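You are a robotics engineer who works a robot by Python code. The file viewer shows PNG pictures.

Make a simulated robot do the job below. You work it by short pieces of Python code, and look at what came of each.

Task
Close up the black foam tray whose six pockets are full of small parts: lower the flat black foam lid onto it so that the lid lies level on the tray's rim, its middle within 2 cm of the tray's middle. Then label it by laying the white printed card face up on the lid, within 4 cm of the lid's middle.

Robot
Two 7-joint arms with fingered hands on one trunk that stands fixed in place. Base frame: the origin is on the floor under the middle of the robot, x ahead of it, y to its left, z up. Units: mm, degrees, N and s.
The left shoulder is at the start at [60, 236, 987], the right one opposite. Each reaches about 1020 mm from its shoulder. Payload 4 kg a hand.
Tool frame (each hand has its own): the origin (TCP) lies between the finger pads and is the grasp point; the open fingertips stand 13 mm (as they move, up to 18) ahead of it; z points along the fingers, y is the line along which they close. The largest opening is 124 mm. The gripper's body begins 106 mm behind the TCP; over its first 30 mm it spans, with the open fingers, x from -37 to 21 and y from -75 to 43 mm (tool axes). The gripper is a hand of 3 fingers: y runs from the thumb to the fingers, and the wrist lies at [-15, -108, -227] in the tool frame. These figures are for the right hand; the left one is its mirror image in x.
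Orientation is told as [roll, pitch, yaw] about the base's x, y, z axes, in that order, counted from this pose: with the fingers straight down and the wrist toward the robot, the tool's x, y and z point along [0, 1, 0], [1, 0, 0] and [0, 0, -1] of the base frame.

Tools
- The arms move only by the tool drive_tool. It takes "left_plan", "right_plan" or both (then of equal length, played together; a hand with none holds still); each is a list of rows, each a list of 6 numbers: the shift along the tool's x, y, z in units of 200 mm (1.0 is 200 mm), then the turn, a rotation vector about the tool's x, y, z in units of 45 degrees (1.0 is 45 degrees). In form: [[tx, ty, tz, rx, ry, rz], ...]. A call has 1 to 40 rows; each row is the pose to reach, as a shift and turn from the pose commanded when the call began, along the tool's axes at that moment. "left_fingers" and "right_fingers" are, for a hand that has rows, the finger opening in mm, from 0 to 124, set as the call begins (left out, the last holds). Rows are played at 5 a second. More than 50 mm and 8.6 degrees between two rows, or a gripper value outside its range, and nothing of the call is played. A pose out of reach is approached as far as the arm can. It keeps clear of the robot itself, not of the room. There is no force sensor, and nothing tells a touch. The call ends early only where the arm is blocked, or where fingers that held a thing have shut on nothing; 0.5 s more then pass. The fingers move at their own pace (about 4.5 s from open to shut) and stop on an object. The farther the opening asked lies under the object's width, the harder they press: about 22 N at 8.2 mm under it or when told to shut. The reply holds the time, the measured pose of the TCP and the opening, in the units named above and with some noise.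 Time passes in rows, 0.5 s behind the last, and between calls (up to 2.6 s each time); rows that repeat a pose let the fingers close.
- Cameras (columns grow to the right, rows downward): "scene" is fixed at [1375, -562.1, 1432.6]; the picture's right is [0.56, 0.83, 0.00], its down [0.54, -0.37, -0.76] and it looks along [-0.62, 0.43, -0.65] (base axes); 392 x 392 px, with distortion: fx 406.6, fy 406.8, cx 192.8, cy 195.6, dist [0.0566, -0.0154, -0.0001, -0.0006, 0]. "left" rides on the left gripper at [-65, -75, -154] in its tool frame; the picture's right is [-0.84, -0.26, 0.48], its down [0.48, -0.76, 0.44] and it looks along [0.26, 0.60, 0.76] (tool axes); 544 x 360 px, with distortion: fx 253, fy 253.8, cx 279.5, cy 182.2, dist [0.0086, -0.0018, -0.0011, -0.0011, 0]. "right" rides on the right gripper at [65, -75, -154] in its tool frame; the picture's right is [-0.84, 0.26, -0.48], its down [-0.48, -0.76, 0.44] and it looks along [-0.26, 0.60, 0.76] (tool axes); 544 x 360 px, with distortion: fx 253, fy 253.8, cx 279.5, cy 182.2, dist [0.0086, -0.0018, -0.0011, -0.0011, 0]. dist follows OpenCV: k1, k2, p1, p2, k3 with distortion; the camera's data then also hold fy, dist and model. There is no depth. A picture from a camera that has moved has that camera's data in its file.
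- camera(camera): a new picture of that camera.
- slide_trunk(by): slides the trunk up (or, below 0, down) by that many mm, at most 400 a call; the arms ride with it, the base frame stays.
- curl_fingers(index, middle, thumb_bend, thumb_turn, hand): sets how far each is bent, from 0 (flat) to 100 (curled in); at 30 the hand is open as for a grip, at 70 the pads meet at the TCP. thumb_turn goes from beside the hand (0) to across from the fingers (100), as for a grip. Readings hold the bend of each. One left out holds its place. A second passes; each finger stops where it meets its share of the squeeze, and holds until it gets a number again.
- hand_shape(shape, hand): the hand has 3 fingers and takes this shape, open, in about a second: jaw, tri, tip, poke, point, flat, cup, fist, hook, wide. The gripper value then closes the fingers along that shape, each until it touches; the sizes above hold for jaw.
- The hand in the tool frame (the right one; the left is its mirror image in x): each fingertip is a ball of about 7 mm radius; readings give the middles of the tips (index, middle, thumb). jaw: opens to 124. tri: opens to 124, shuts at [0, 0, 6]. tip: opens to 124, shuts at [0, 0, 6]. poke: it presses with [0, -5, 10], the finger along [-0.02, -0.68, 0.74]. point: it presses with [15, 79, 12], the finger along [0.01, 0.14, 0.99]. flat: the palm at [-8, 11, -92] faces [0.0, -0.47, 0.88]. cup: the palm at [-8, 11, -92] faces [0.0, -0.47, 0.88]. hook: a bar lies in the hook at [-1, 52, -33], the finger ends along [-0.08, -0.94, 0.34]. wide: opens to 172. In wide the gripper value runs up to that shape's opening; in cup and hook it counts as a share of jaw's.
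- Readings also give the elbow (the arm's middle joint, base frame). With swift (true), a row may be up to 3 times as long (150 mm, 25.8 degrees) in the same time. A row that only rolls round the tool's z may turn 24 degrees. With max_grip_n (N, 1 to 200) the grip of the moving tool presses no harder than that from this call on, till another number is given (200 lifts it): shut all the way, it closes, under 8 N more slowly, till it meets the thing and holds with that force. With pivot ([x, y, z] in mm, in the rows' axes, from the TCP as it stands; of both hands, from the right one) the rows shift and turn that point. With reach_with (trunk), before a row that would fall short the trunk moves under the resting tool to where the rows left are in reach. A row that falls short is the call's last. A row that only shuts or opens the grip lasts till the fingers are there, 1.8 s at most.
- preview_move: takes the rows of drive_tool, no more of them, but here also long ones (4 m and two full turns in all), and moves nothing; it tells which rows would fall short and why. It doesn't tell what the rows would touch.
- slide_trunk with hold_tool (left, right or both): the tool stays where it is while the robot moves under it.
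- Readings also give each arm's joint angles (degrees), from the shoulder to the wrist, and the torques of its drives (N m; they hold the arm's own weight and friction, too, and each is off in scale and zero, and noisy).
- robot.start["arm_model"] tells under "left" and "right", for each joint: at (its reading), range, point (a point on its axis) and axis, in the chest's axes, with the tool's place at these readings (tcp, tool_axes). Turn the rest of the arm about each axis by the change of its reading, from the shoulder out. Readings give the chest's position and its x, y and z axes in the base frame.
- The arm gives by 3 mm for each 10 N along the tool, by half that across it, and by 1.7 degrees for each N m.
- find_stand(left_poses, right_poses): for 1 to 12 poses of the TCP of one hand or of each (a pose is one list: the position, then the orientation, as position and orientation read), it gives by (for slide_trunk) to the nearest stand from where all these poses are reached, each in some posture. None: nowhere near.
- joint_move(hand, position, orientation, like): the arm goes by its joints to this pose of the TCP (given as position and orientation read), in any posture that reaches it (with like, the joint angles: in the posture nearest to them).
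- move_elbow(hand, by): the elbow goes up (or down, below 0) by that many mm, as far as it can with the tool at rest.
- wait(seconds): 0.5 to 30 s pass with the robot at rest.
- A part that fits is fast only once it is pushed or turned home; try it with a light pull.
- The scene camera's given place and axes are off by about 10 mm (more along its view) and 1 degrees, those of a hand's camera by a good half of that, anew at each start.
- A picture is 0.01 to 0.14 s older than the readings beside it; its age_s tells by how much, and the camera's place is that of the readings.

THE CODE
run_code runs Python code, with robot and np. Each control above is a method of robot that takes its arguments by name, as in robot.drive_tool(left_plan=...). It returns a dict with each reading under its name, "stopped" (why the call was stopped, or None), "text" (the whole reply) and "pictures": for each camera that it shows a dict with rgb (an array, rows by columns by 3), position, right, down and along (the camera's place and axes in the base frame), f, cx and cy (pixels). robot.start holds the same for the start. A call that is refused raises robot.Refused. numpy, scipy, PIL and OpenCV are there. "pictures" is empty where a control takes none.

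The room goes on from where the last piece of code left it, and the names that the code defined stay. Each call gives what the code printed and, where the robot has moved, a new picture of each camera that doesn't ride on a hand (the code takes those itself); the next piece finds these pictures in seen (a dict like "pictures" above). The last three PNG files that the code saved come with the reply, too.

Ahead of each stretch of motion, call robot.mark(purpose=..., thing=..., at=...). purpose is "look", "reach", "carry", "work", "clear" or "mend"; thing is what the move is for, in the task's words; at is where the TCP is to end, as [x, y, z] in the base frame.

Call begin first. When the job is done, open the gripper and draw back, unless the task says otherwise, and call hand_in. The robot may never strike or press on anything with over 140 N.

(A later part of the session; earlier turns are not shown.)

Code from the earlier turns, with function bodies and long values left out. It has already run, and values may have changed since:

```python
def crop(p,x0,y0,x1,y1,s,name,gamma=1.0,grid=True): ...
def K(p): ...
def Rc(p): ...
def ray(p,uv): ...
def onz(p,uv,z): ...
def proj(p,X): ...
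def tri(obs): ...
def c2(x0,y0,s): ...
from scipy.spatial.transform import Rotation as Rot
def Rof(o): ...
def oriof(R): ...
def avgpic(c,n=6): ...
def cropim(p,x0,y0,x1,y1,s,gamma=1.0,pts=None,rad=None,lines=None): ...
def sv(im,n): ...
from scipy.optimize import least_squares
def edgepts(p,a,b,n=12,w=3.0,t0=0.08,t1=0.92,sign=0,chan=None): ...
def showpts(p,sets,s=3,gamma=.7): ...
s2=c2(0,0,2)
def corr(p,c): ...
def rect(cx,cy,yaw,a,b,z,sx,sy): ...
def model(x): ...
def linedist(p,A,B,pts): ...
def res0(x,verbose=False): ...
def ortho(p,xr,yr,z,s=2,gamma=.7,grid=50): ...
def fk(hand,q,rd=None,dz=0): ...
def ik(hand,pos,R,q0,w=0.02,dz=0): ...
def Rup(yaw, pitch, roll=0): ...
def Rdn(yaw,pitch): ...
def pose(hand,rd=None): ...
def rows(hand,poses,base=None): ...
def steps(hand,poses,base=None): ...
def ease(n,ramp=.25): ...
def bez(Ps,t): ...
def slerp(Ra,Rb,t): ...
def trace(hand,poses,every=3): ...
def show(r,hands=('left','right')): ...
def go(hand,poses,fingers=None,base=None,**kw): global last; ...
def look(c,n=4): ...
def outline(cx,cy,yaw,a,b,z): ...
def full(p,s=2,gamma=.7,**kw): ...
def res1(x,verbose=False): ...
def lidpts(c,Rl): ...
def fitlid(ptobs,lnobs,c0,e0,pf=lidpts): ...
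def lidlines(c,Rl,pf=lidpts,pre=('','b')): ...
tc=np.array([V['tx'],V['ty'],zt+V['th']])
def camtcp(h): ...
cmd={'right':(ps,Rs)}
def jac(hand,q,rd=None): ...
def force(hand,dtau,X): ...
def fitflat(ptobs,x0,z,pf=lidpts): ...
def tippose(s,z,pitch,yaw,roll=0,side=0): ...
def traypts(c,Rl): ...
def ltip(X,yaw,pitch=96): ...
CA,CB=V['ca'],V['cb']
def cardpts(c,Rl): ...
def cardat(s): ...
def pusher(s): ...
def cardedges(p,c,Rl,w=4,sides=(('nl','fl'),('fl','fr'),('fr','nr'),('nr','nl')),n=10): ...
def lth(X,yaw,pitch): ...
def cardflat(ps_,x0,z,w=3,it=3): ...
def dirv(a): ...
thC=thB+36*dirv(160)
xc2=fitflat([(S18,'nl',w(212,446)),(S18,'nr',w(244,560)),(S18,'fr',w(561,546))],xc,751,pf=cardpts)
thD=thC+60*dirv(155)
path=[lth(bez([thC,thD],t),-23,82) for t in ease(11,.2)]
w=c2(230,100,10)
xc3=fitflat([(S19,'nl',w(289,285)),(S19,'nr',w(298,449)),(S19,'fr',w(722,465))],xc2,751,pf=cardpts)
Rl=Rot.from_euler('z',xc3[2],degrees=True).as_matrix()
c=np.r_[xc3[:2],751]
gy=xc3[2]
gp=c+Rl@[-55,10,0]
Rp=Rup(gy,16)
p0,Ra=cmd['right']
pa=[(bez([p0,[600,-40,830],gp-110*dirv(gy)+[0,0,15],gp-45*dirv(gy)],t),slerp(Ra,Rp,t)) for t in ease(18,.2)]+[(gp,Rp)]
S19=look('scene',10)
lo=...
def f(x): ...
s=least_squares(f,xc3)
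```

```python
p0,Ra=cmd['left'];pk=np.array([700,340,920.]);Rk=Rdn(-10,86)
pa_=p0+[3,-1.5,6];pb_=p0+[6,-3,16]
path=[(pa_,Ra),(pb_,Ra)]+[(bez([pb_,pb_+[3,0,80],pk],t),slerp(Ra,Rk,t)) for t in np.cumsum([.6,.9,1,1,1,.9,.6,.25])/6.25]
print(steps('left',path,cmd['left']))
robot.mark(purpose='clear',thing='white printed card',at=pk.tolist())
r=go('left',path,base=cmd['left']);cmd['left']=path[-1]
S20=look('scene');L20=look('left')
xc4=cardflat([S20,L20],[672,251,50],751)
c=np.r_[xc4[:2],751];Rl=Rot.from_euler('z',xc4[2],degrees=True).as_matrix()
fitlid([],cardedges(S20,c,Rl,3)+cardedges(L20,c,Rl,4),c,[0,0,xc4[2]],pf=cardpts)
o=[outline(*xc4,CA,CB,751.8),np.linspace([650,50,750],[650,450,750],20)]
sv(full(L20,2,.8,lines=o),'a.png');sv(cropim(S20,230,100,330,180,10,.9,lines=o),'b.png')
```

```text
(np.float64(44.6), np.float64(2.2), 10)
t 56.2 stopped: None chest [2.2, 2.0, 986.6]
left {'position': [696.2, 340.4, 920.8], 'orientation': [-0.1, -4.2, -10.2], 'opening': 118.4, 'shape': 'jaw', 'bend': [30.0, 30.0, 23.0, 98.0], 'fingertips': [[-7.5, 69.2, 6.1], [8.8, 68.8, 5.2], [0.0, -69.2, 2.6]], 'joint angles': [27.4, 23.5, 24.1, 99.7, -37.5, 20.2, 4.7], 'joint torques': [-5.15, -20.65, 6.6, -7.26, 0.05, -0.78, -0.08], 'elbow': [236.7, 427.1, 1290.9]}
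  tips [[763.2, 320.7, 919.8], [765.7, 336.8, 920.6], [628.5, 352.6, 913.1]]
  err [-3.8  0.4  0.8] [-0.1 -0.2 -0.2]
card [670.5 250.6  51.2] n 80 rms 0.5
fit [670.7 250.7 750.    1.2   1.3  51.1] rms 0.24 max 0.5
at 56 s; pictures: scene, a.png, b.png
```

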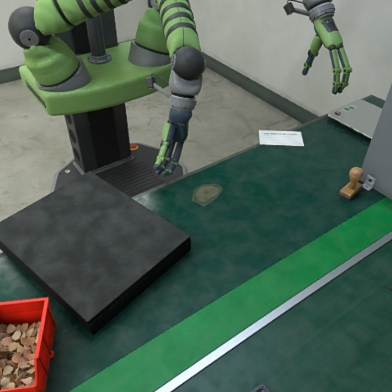

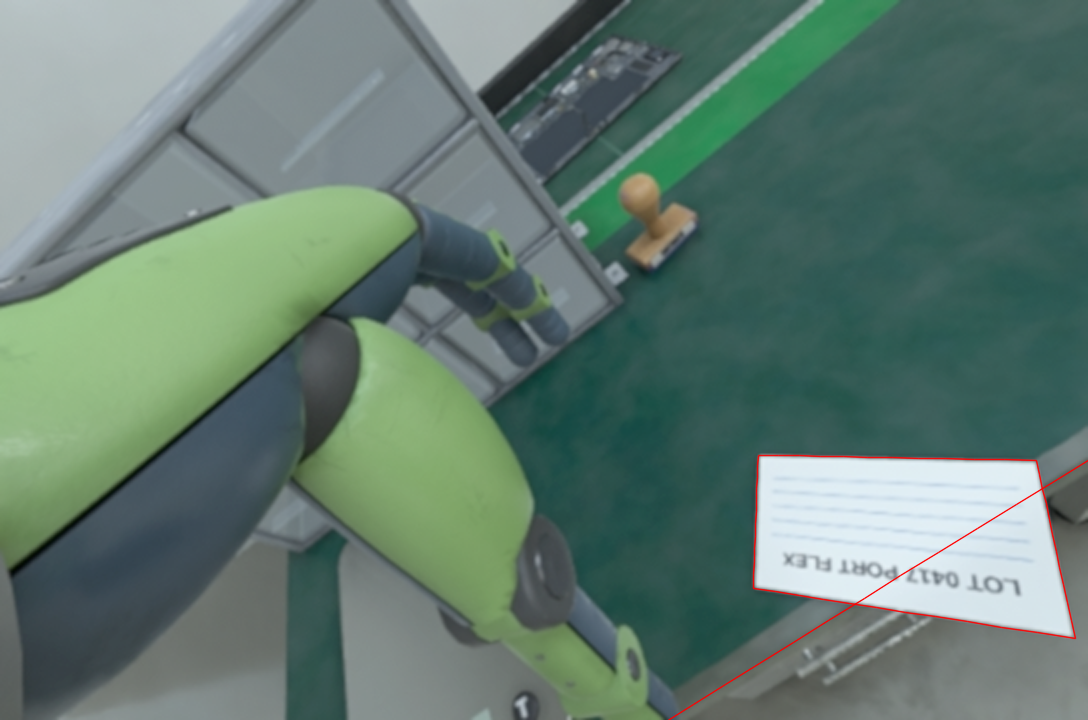

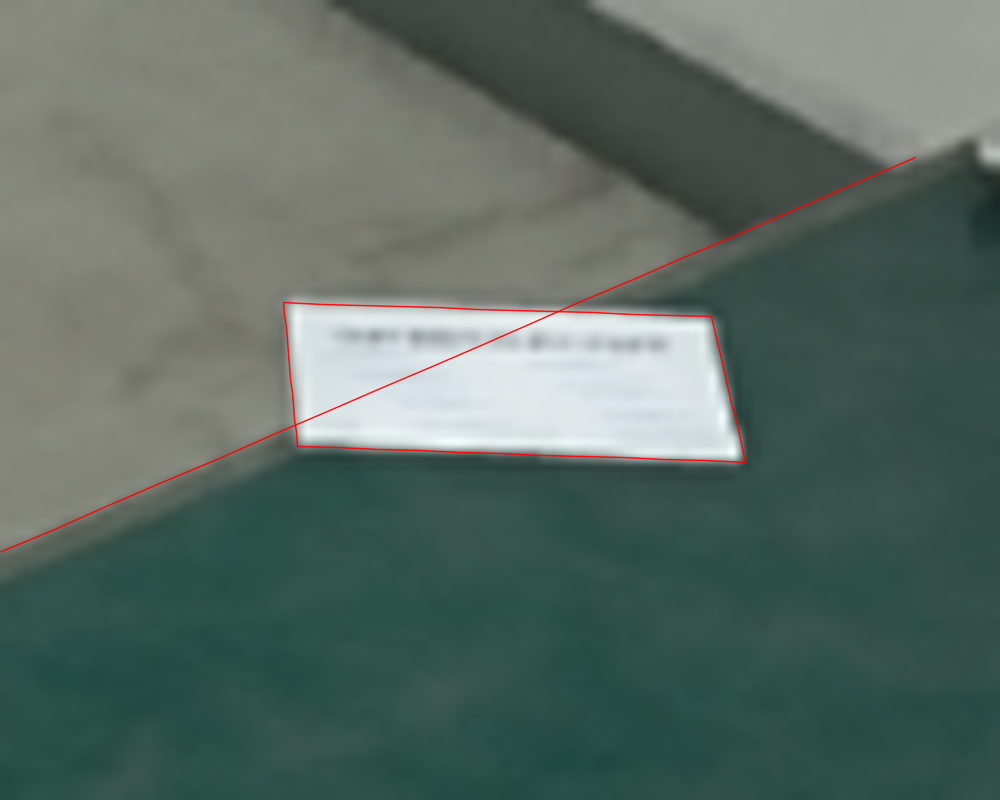

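```python
gp=c+Rl@[-56.5,11,0];gp[2]=751.3;gy=50;Rp=Rup(gy,17)
p0,Ra=cmd['right'];pre=gp-40*dirv(gy)
pa=[(bez([p0,[600,-40,830],gp-110*dirv(gy)+[0,0,12],pre],t),slerp(Ra,Rp,t)) for t in ease(18,.2)]
print(steps('right',pa,cmd['right']),gp)
robot.mark(purpose='reach',thing='white printed card',at=gp.round().tolist())
r=go('right',pa,28,base=cmd['right']);cmd['right']=pa[-1]
R21=look('right');L21=look('left');S21=look('scene');print(camtcp('right'),pre)
sv(full(R21,2,.8,lines=o,pts=R21['right_tips'],rad=7),'a.png');sv(cropim(S21,210,90,320,180,9,.9,lines=o,pts=R21['right_tips'],rad=7),'b.png')
```

```text
(np.float64(30.8), np.float64(7.5), 18) [626.53926475 213.50086291 751.3       ]
t 60.3 stopped: None chest [2.3, 1.7, 986.9]
right {'position': [602.1, 180.4, 751.1], 'orientation': [0.0, 73.2, -129.9], 'opening': 28.6, 'shape': 'jaw', 'bend': [61.0, 61.0, 61.0, 100.0], 'fingertips': [[8.2, 20.8, 5.2], [-9.5, 20.7, 4.3], [-0.6, -21.7, 8.0]], 'joint angles': [-29.8, 55.6, 1.1, 110.9, -156.1, 11.4, -48.3], 'joint torques': [-6.65, -21.61, 3.41, -4.77, -0.23, 0.43, 0.03], 'elbow': [363.4, -135.9, 1227.9]}
  tips [[607.7, 174.3, 729.7], [593.6, 185.1, 730.0], [610.6, 191.5, 769.6]]
  err [ 1.3 -2.5 -0.2] [ 0.2 -0.1  0.1]
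[601.49643946 181.06510415 750.69014096] [600.82776036 182.85908519 751.3       ]
at 60 s; pictures: scene, a.png, b.png
```

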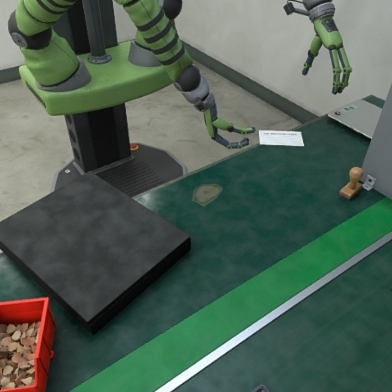

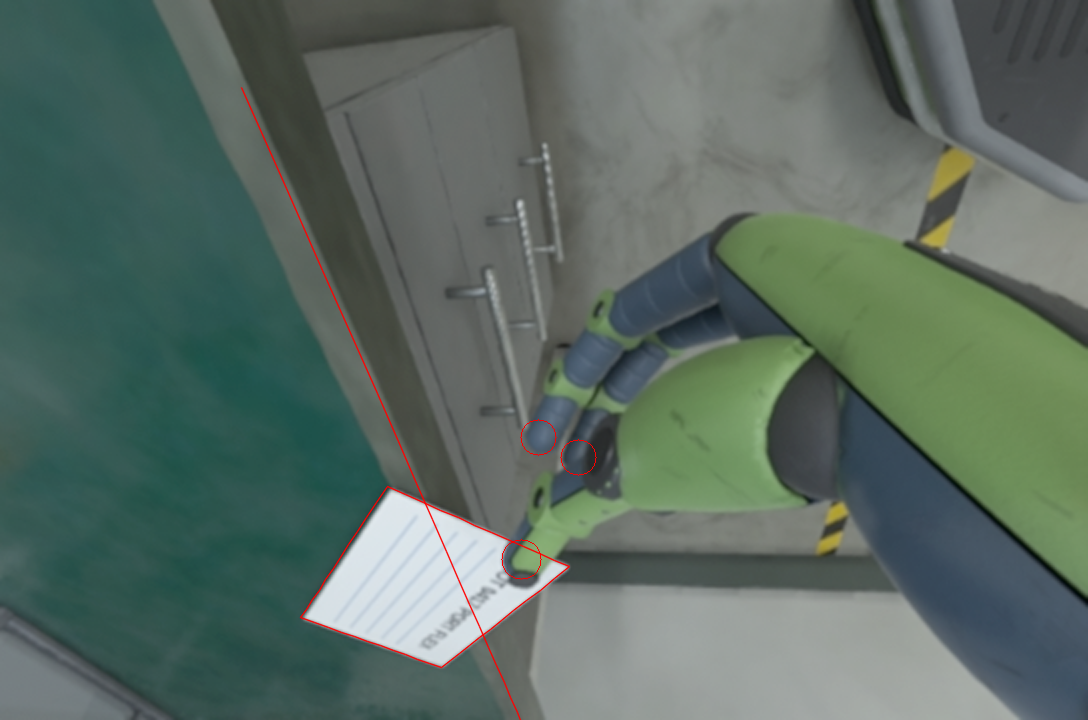

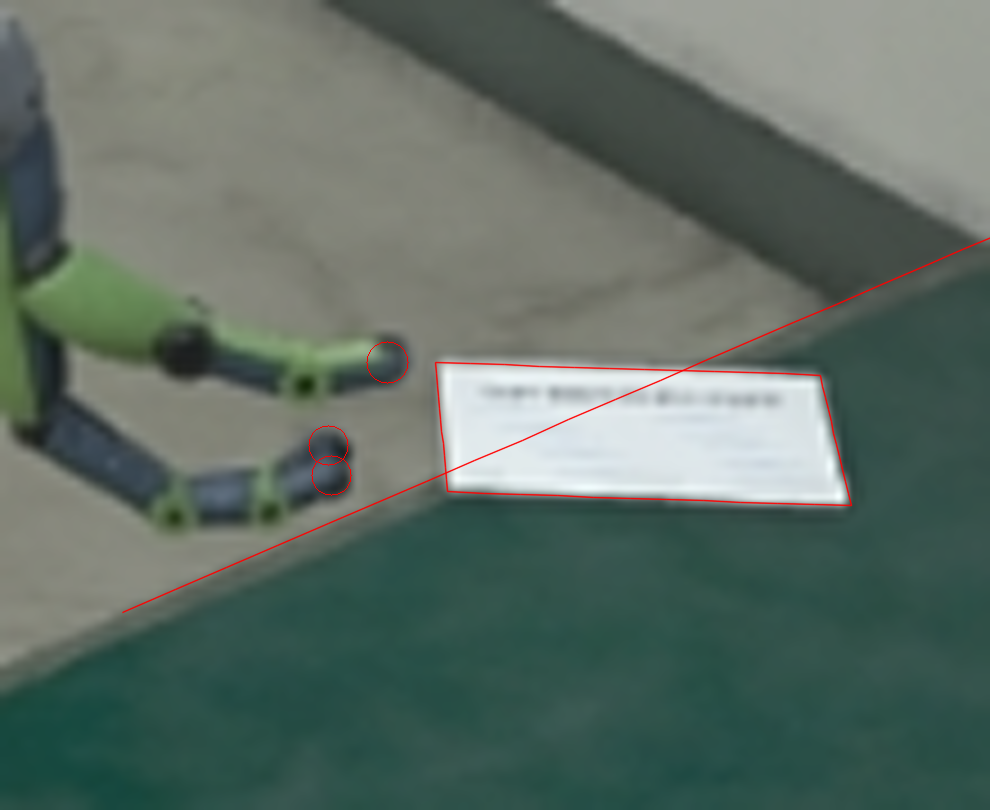

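```python
cmd['right']=(np.array([601.7,180.8,750.9]),Rp)
gp[2]=751.5
path=[(bez([cmd['right'][0],gp],t),Rp) for t in ease(5,.3)]
robot.mark(purpose='reach',thing='white printed card',at=gp.round().tolist())
r=go('right',path,base=cmd['right']);cmd['right']=path[-1]
r=robot.drive_tool(right_plan=[[0]*6],right_fingers=0);last=r;show(r,['right'])
R22=look('right');L22=look('left');S22=look('scene');print(camtcp('right'),gp)
sv(full(R22,2,.8,lines=o,pts=R22['right_tips'],rad=7),'a.png');sv(cropim(S22,210,90,320,180,9,.9,lines=o),'b.png');sv(cropim(L22,360,190,544,360,5,.9,lines=o),'c.png')
```

```text
t 61.6 stopped: None chest [2.3, 1.9, 986.9]
right {'position': [625.4, 213.6, 750.2], 'orientation': [-0.1, 73.2, -130.1], 'opening': 28.6, 'shape': 'jaw', 'bend': [61.0, 61.0, 61.0, 100.0], 'fingertips': [[8.2, 20.8, 5.2], [-9.5, 20.7, 4.3], [-0.6, -21.7, 8.0]], 'joint angles': [-32.7, 59.1, -0.5, 103.1, -145.0, 7.3, -57.1], 'joint torques': [-7.81, -23.45, 2.36, -5.3, -0.08, 0.48, -0.05], 'elbow': [361.7, -113.3, 1215.7]}
  tips [[631.0, 207.5, 728.8], [616.9, 218.3, 729.1], [633.9, 224.7, 768.7]]
  err [-1.1  0.1 -1.3] [ 0.2 -0.1 -0. ]
t 63.5 stopped: None chest [2.2, 1.8, 986.9]
right {'position': [626.3, 214.6, 751.1], 'orientation': [0.0, 73.3, -130.0], 'opening': 0.0, 'shape': 'jaw', 'bend': [70.0, 70.0, 71.0, 100.0], 'fingertips': [[8.8, 4.8, 5.0], [-8.7, 5.9, 4.2], [-0.5, -6.6, 7.9]], 'joint angles': [-32.6, 59.0, -0.4, 103.2, -145.1, 7.4, -57.1], 'joint torques': [-6.85, -23.28, 2.81, -4.61, -0.25, 0.47, -0.01], 'elbow': [361.7, -113.3, 1215.7]}
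  tips [[635.2, 211.6, 745.1], [621.1, 222.0, 744.2], [632.0, 222.2, 755.2]]
[625.86789809 214.06650327 750.90979283] [626.53926475 213.50086291 751.5       ]
at 63 s; pictures: scene, a.png, b.png, c.png
```

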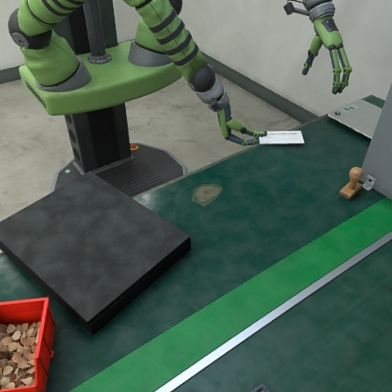

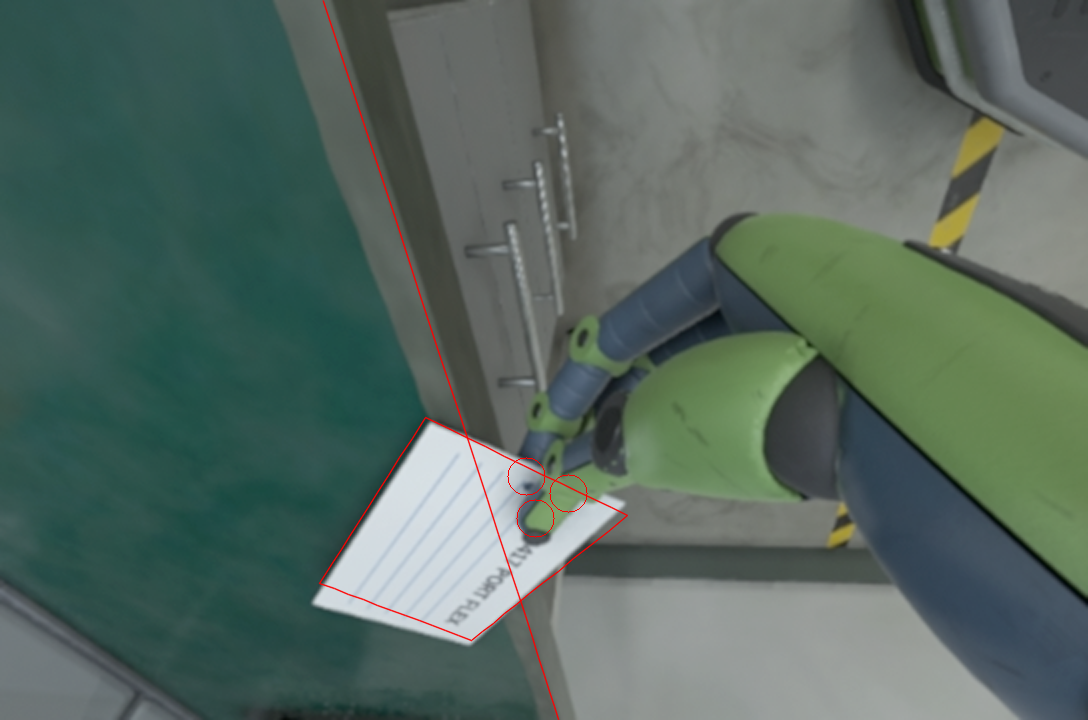

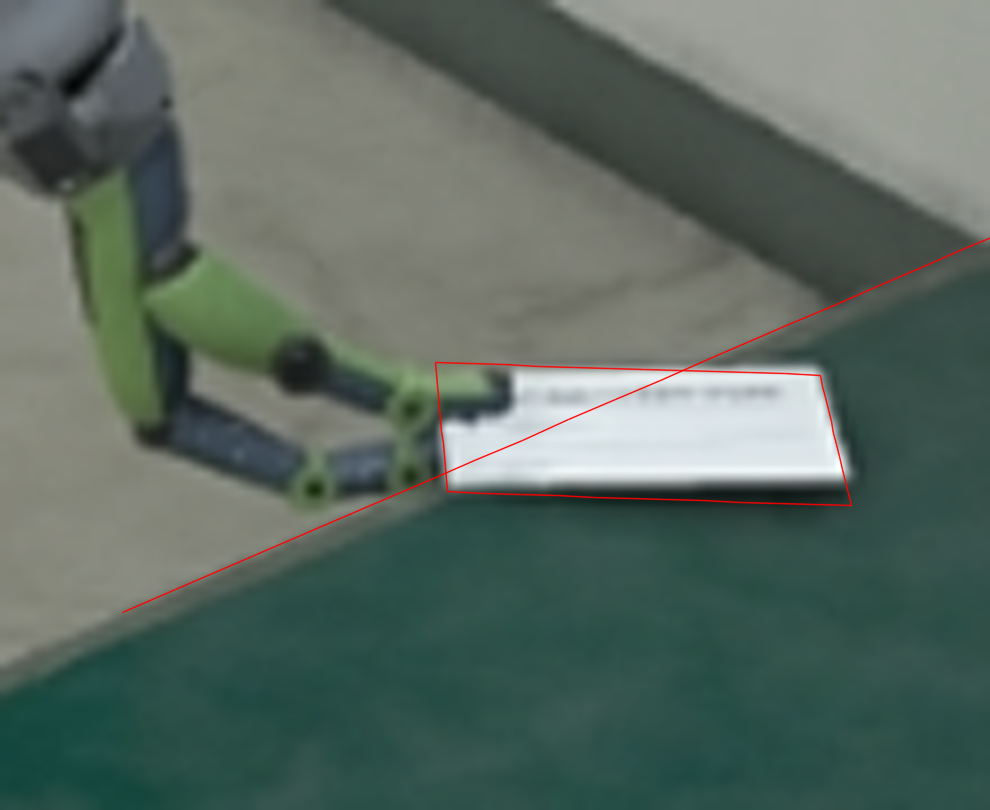

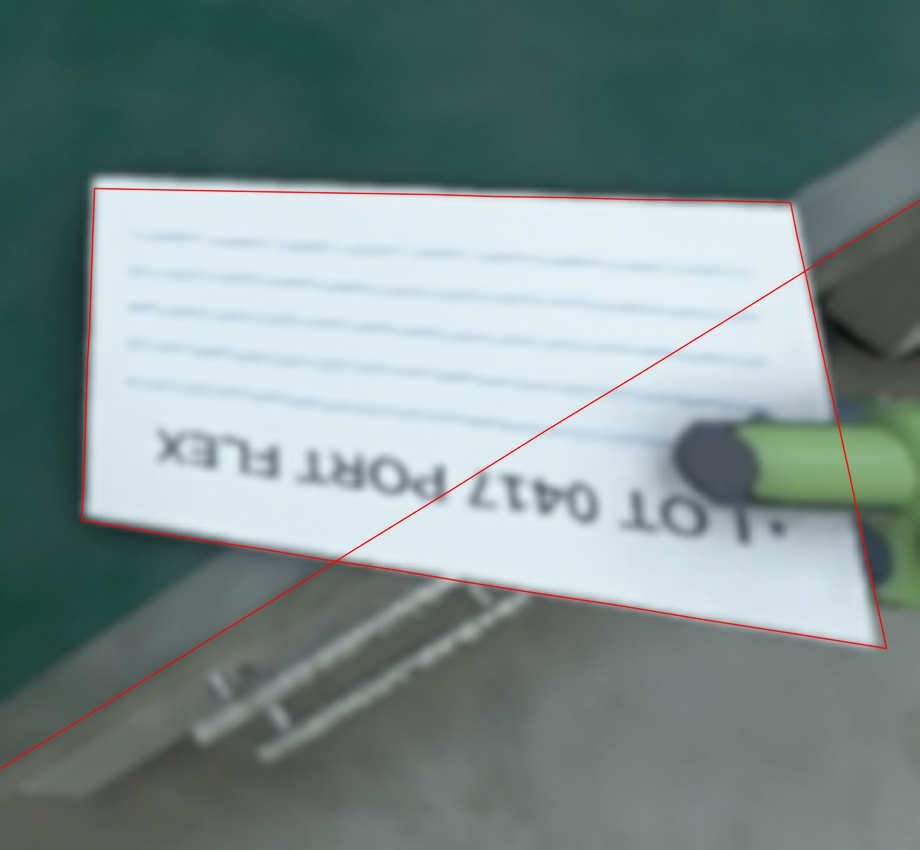

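```python
w=c2(360,190,5)
po=[(R22,'nr',s2(428,420)),(R22,'fr',s2(311,604)),(R22,'fl',s2(469,646)),(R22,'nl',s2(627,504)),(L22,'fr',w(90,175)),(L22,'fl',w(80,515)),(L22,'nl',w(881,645)),(L22,'nr',w(793,202))]
cK,RK=fitlid(po,[],c,[0,0,51],pf=cardpts)
cK,RK=fitlid(po,cardedges(S22,cK,RK,2)+cardedges(L22,cK,RK,3)+cardedges(R22,cK,RK,3),cK,[0,0,51],pf=cardpts)
p,R=pose('right');k_t=R.T@(cK-p);Rk_t=R.T@RK
print('tips in card',((R22['right_tips']-cK)@RK).round(1))
lidc=np.array([743.8,-389.5,793.0]);hd=dirv(14.2)
def cardpose(alpha,lift):
    Rc_=Rot.from_euler('xyz',[0,alpha,14.2],degrees=True).as_matrix()
    cen=lidc+CA/2*hd+[0,0,lift]-Rc_@[CA/2,0,-1];Rt=Rc_@Rk_t.T;return cen-Rt@k_t,Rt
ph,Rh=cardpose(25,12);print(ph,Rot.from_matrix(Rh@Rup(0,0).T).as_euler('xyz',degrees=True))
p0,Ra=cmd['right']
tt=np.linspace(0,1,400);cur=np.array([bez([p0,p0+[-8,-15,125],ph+[-25,200,35],ph],t) for t in tt]);sl=np.r_[0,np.cumsum(np.linalg.norm(np.diff(cur,axis=0),axis=1))];sl/=sl[-1]
path=[(np.array([np.interp(t,sl,cur[:,j]) for j in range(3)]),slerp(Ra,Rh,t**1.4)) for t in ease(20,.25)]
print(steps('right',path,cmd['right']))
print([(p.round().tolist(),round(min(v[2] for v in cardpts(p+R@k_t,R@Rk_t).values()))) for p,R in path])
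trace('right',path,3)
print(robot.preview_move(right_plan=rows('right',path+[(ph+[0,0,-42],Rup(14,56)),(ph+[-80,-20,-20],Rup(14,56))],cmd['right']))['text'])
```

```text
fit [670.2 250.5 753.3  -4.7  -3.7  51.1] rms 0.57 max 1.4
fit [669.9 250.5 753.2  -5.2  -3.7  51. ] rms 0.42 max 1.9
tips in card [[-52.5   2.8  -4.5]
 [-53.3  20.4  -3.7]
 [-45.6  11.1   5.9]]
[ 699.73415299 -389.1990243   858.82253582] [ 6.07152461 45.42453004 15.42345237]
(np.float64(43.3), np.float64(4.0), 20)
[([626.0, 213.0, 756.0], 749), ([626.0, 209.0, 768.0], 762), ([626.0, 198.0, 787.0], 780), ([628.0, 175.0, 807.0], 801), ([631.0, 142.0, 826.0], 820), ([636.0, 101.0, 841.0], 836), ([641.0, 60.0, 852.0], 844), ([646.0, 17.0, 860.0], 849), ([652.0, -25.0, 866.0], 852), ([657.0, -68.0, 870.0], 852), ([663.0, -111.0, 873.0], 851), ([669.0, -154.0, 874.0], 848), ([674.0, -197.0, 875.0], 843), ([680.0, -240.0, 874.0], 837), ([686.0, -283.0, 871.0], 830), ([691.0, -321.0, 868.0], 822), ([695.0, -351.0, 865.0], 815), ([698.0, -372.0, 862.0], 810), ([699.0, -385.0, 860.0], 806), ([700.0, -389.0, 859.0], 805)]
0 [626. 213. 756.] [ -33.   59.   -1.  103. -145.    6.  -57.] 0.0 [ 362. -108. 1218.]
3 [628. 175. 807.] [ -37.   50.   -7.  107. -143.    0.  -56.] 0.0 [ 329. -127. 1264.]
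6 [641.  60. 852.] [ -37.   39.  -18.  113. -145.  -10.  -55.] 0.0 [ 291. -180. 1309.]
9 [657. -68. 870.] [ -37.   33.  -30.  114. -150.  -21.  -52.] 0.0 [ 270. -219. 1328.]
12 [ 674. -197.  875.] [ -33.   32.  -40.  109. -155.  -33.  -48.] 0.0 [ 272. -243. 1326.]
15 [ 691. -321.  868.] [ -26.   35.  -47.   99. -158.  -45.  -45.] 0.0 [ 301. -261. 1306.]
18 [ 699. -385.  860.] [ -20.   39.  -49.   91. -158.  -51.  -43.] 0.0 [ 324. -272. 1285.]
19 [ 700. -389.  859.] [ -20.   39.  -49.   91. -158.  -51.  -43.] 0.0 [ 326. -273. 1283.]
every row is in reach
right fingertips at the last pose, as now bent (base frame): [[620.0, -418.0, 832.0], [614.0, -400.0, 831.0], [628.0, -405.0, 837.0]]
at 63 s; pictures: scene
```

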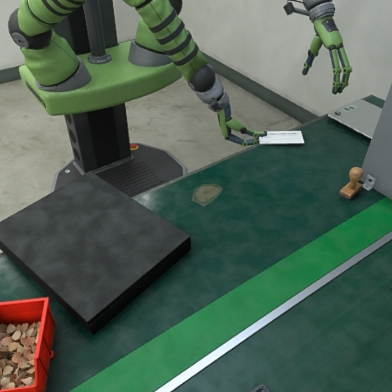

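```python
Rh=Rup(15.4,45,3)
path=[(np.array([np.interp(t,sl,cur[:,j]) for j in range(3)]),slerp(Ra,Rh,t**1.4)) for t in ease(21,.25)]
robot.mark(purpose='carry',thing='white printed card',at=(ph+[0,0,-13]).round().tolist())
r=go('right',path,base=cmd['right']);cmd['right']=path[-1]
R23=look('right');S23=look('scene');print(camtcp('right'),ph)
p,R=pose('right');cK=p+R@k_t;RK=R@Rk_t
o=lidlines(cK,RK,cardpts,('',))
sv(full(R23,2,.8,lines=o+[outline(lidc[0],lidc[1],14.2,CA,CB,793)]),'a.png');sv(cropim(S23,0,130,200,340,5,.8,lines=o),'b.png')
```

```text
t 68.7 stopped: None chest [2.1, 0.6, 986.4]
right {'position': [697.3, -389.7, 859.5], 'orientation': [-2.3, 45.2, -168.5], 'opening': 0.0, 'shape': 'jaw', 'bend': [70.0, 70.0, 72.0, 100.0], 'fingertips': [[8.8, 4.8, 5.0], [-9.8, 6.6, 4.6], [-0.3, -5.9, 7.5]], 'joint angles': [-29.1, 45.8, -64.0, 93.3, -144.1, -52.3, -55.2], 'joint torques': [-8.41, -16.68, -4.32, -6.12, 0.0, 0.16, 0.09], 'elbow': [335.0, -218.2, 1275.5]}
  tips [[699.4, -398.0, 852.3], [693.7, -380.3, 851.9], [706.5, -387.2, 858.4]]
  err [-2.4 -0.5  0.7] [-0.4 -0.4 -0.2]
[ 696.81285549 -388.73695535  859.39403077] [ 699.73415299 -389.1990243   858.82253582]
at 69 s; pictures: scene, a.png, b.png
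```

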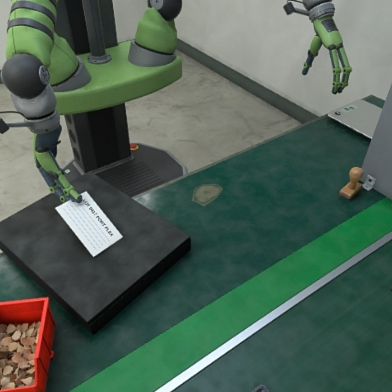

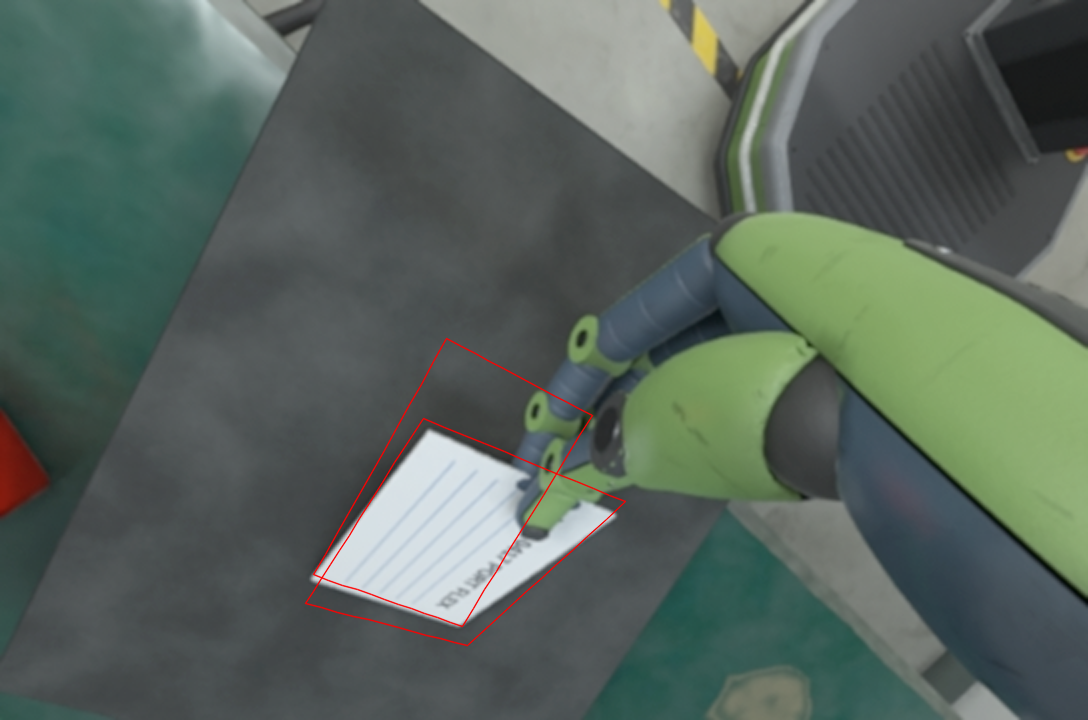

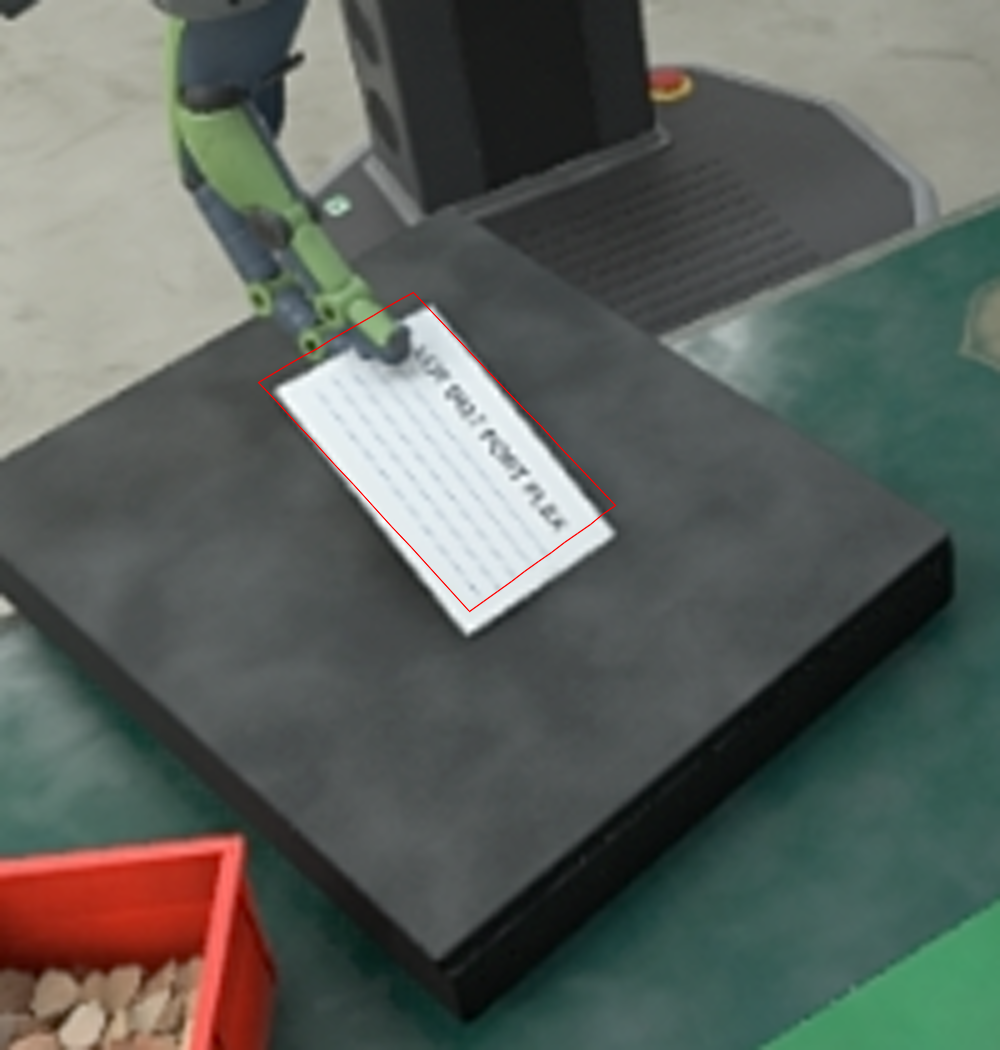

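```python
w=c2(0,130,5)
po=[(R23,'nr',s2(429,429)),(R23,'fr',s2(309,580)),(R23,'fl',s2(461,628)),(R23,'nl',s2(617,515)),(S23,'fr',w(467,638)),(S23,'fl',w(617,534)),(S23,'nl',w(432,304)),(S23,'nr',w(273,388))]
cK,RK=fitlid(po,[],cK,[0,30,14],pf=cardpts)
cK,RK=fitlid(po,cardedges(S23,cK,RK,2)+cardedges(R23,cK,RK,3),cK,[0,30,14],pf=cardpts)
print('tips in card',((R23['right_tips']-cK)@RK).round(1))
print({k:v.round(1) for k,v in cardpts(cK,RK).items() if k[0]!='b'})
F=cK+RK@[CA/2,0,0];hv=dirv(104.2);print('far edge',(F-lidc)@hd,(F-lidc)@hv)
sv(cropim(R23,200,150,330,290,7,.8),'a.png')
# index joints from the side view
p21,R21R=R21['right_pos'],R21['right_R'];w=c2(210,90,9)
for a,b in(((268,510),(553,377)),((175,515),(598,312))):
    X,e=tri([(S21,w(*a)),(R21,s2(*b))]);print((R21R.T@(X-p21)).round(1),e)
```

```text
fit [ 751.2 -386.2  825.9   -3.4   28.8   12. ] rms 0.35 max 0.7
fit [ 751.2 -386.2  825.9   -3.7   28.8   11.9] rms 0.22 max 0.8
tips in card [[-59.2  -0.7  -2.5]
 [-60.7  17.9  -2.7]
 [-54.2   7.7   7.8]]
{'nl': array([ 687. , -359.9,  855.5]), 'fl': array([ 797.7, -336.6,  793.2]), 'fr': array([ 816. , -412.3,  797.6]), 'nr': array([ 705.4, -435.6,  859.9])}
far edge 64.45607354386938 -0.9211183274767809
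[ 16.   36.1 -11.6] [0.1, 0.1]
[ 18.1  47.3 -40.7] [0.2, 0.2]
at 69 s; pictures: a.png
```

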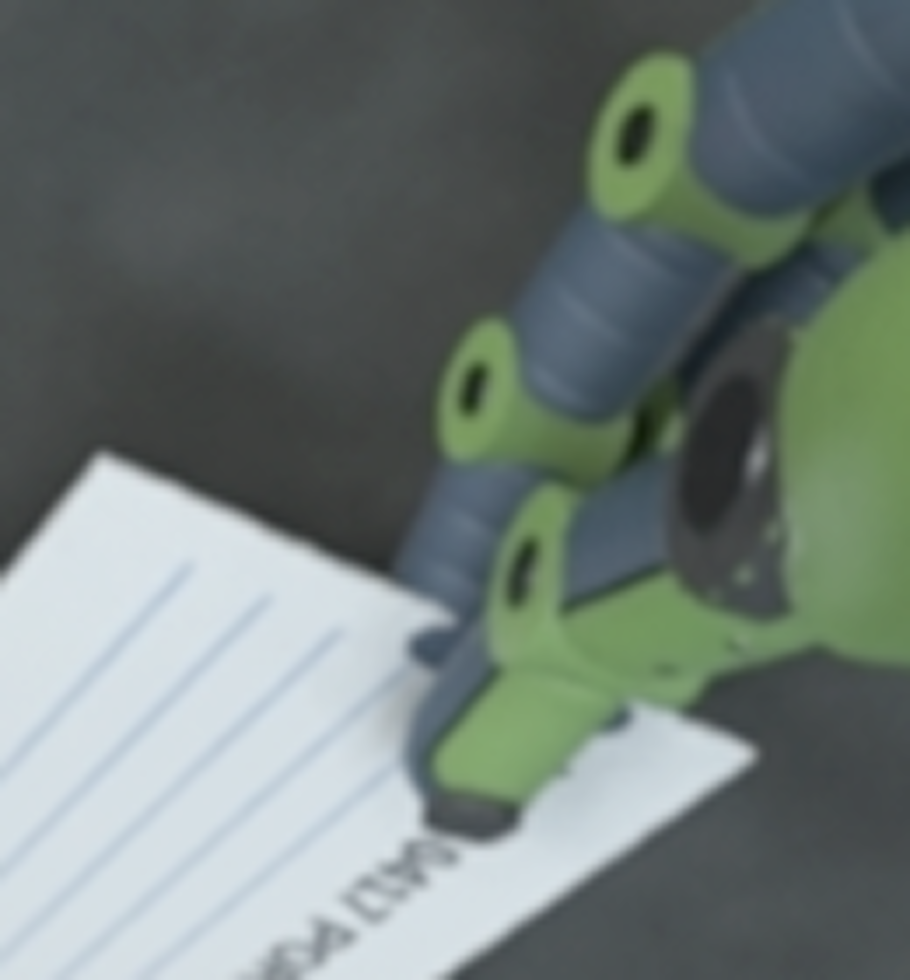

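```python
cmd['right']=(np.array([697.1,-389.2,859.4]),Rh)
tip18=np.array([-0.4,15.7,4.7])
def tp(s,z,pitch,roll=0,side=12,yaw=15):
    R=Rup(yaw,pitch,roll);return lidc+s*hd+side*hv+[0,0,z]-R@tip18,R
path=[]
for t in ease(7,.3):
    a=np.radians(27.2-18.9*t);d=123.3+1.5*t
    path.append(tp(64.5-d*np.cos(a)-7*np.sin(a),.5+d*np.sin(a)-7*np.cos(a),45+11*t,3*(1-t)))
print(steps('right',path,cmd['right']),[p.round(1).tolist() for p,R in path])
robot.mark(purpose='carry',thing='white printed card',at=path[-1][0].round().tolist())
r=go('right',path,18,base=cmd['right']);cmd['right']=path[-1]
R24=look('right');S24=look('scene');print(camtcp('right'))
o=[outline(lidc[0],lidc[1],14.2,CA,CB,794)]
sv(full(R24,2,.8,lines=o),'a.png');sv(cropim(S24,0,130,200,340,5,.8,lines=o),'b.png')
```

```text
(np.float64(8.6), np.float64(2.3), 7) [[701.1, -389.0, 856.2], [699.1, -389.4, 850.5], [696.8, -389.8, 842.4], [694.9, -390.1, 834.1], [693.6, -390.3, 825.5], [693.0, -390.3, 819.3], [692.8, -390.3, 817.3]]
t 70.6 stopped: None chest [2.0, 0.8, 986.2]
right {'position': [694.9, -388.9, 816.3], 'orientation': [0.2, 34.3, -164.8], 'opening': 17.9, 'shape': 'jaw', 'bend': [64.0, 65.0, 64.0, 100.0], 'fingertips': [[7.9, 16.5, 5.4], [-9.4, 15.5, 5.1], [0.1, -17.5, 8.8]], 'joint angles': [-28.0, 56.2, -67.6, 86.4, -145.1, -61.3, -53.6], 'joint torques': [-7.19, -18.43, -6.15, -6.01, -0.28, 0.28, 0.1], 'elbow': [374.9, -189.4, 1227.6]}
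  tips [[686.7, -399.3, 802.6], [682.9, -382.4, 803.3], [713.7, -383.9, 818.9]]
  err [ 2.1  1.4 -1. ] [-0.1 -0.3  0.1]
[ 695.27877782 -388.85066575  816.82974866]
at 71 s; pictures: scene, a.png, b.png
```

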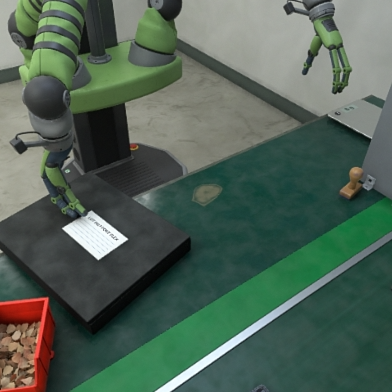

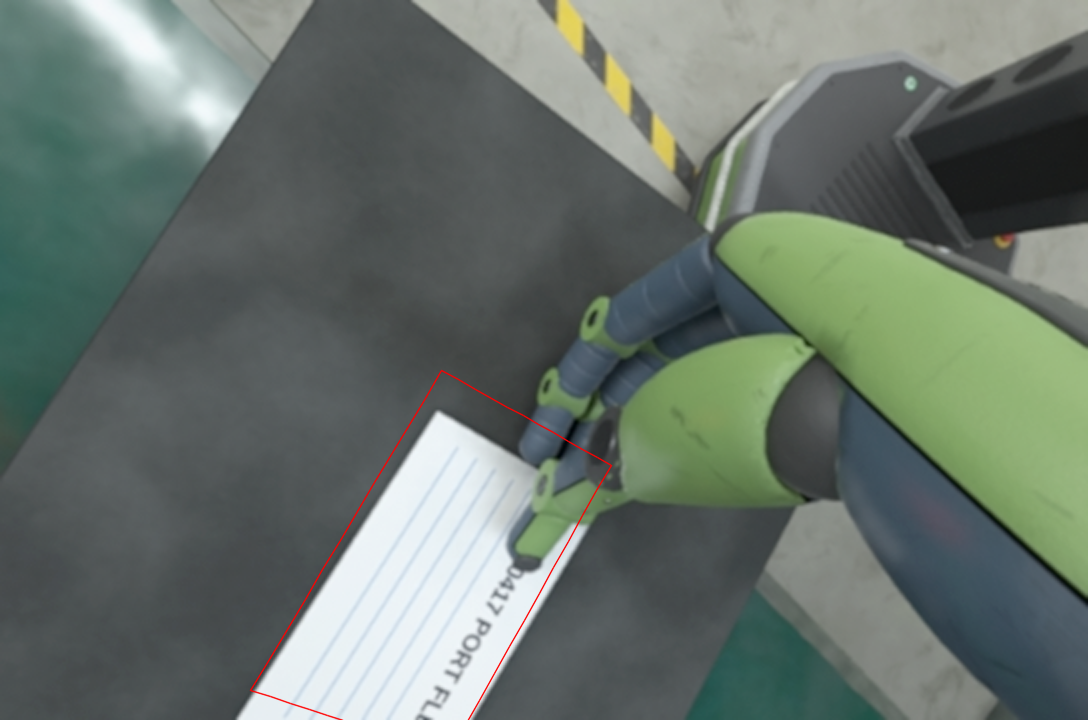

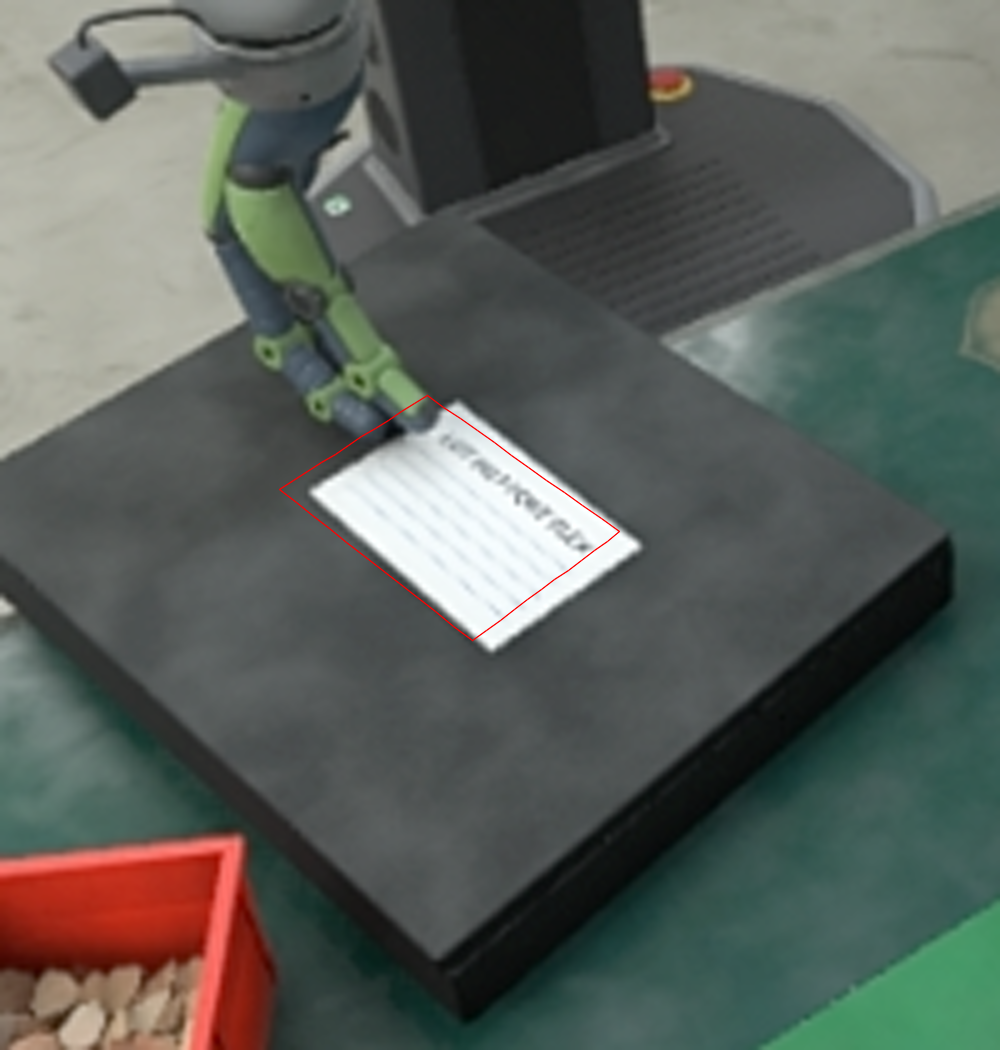

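```python
p0,Ra=cmd['right'];p1=p0-32*hd+[0,0,10];pf_=p0-110*hd+[0,0,150]
robot.mark(purpose='clear',thing='white printed card',at=pf_.round().tolist())
path=[(p0-5*hd+[0,0,.3],Ra),(p0-16*hd+[0,0,1.5],Ra),(p1,Ra)]
r=go('right',path,base=cmd['right']);cmd['right']=path[-1]
S25=look('scene',2);xk=cardflat([S25],[754,-384,13],794,w=4)
if np.linalg.norm(xk[:2]-lidc[:2])<25 and (np.r_[xk[:2],793]-lidc)@hd>-5:
    path=[(bez([p1,p1-30*hd+[0,0,35],pf_],t),Ra) for t in ease(9,.25)]
    r=go('right',path,124,base=cmd['right']);cmd['right']=path[-1]
R26=look('right');S26=look('scene',8)
sv(full(R26,2,.8),'a.png');sv(full(S26,3,.8),'b.png')
```

```text
t 72.0 stopped: None chest [2.2, 0.6, 986.2]
right {'position': [664.8, -397.3, 827.6], 'orientation': [0.2, 34.2, -164.9], 'opening': 17.9, 'shape': 'jaw', 'bend': [64.0, 64.0, 64.0, 100.0], 'fingertips': [[7.9, 16.5, 5.4], [-10.0, 16.5, 4.5], [0.1, -17.5, 8.8]], 'joint angles': [-31.1, 53.9, -70.8, 92.6, -144.8, -59.8, -56.9], 'joint torques': [-8.39, -18.29, -6.11, -5.62, -0.25, 0.11, 0.01], 'elbow': [364.1, -181.1, 1244.9]}
  tips [[656.6, -407.7, 813.9], [651.5, -390.6, 814.6], [683.6, -392.4, 830.2]]
  err [3.  0.8 0.3] [-0.1 -0.2 -0. ]
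card [ 755.2 -382.9   11.7] n 40 rms 0.16
t 74.2 stopped: None chest [1.9, 0.7, 985.9]
right {'position': [587.2, -416.0, 965.2], 'orientation': [0.2, 34.2, -164.9], 'opening': 117.1, 'shape': 'jaw', 'bend': [30.0, 30.0, 9.0, 98.0], 'fingertips': [[7.9, 68.5, 5.6], [-9.0, 68.7, 4.8], [-0.2, -68.6, 1.8]], 'joint angles': [-46.5, 49.6, -95.0, 98.2, -145.7, -73.6, -65.2], 'joint torques': [-7.16, -11.34, -6.7, -6.73, -0.1, 0.0, 0.03], 'elbow': [296.8, -146.3, 1296.1]}
  tips [[537.6, -437.6, 922.1], [532.6, -421.4, 922.6], [642.9, -400.8, 1002.3]]
  err [ 1.   1.3 -2.1] [-0.1 -0.2 -0. ]
at 75 s; pictures: scene, a.png, b.png
```

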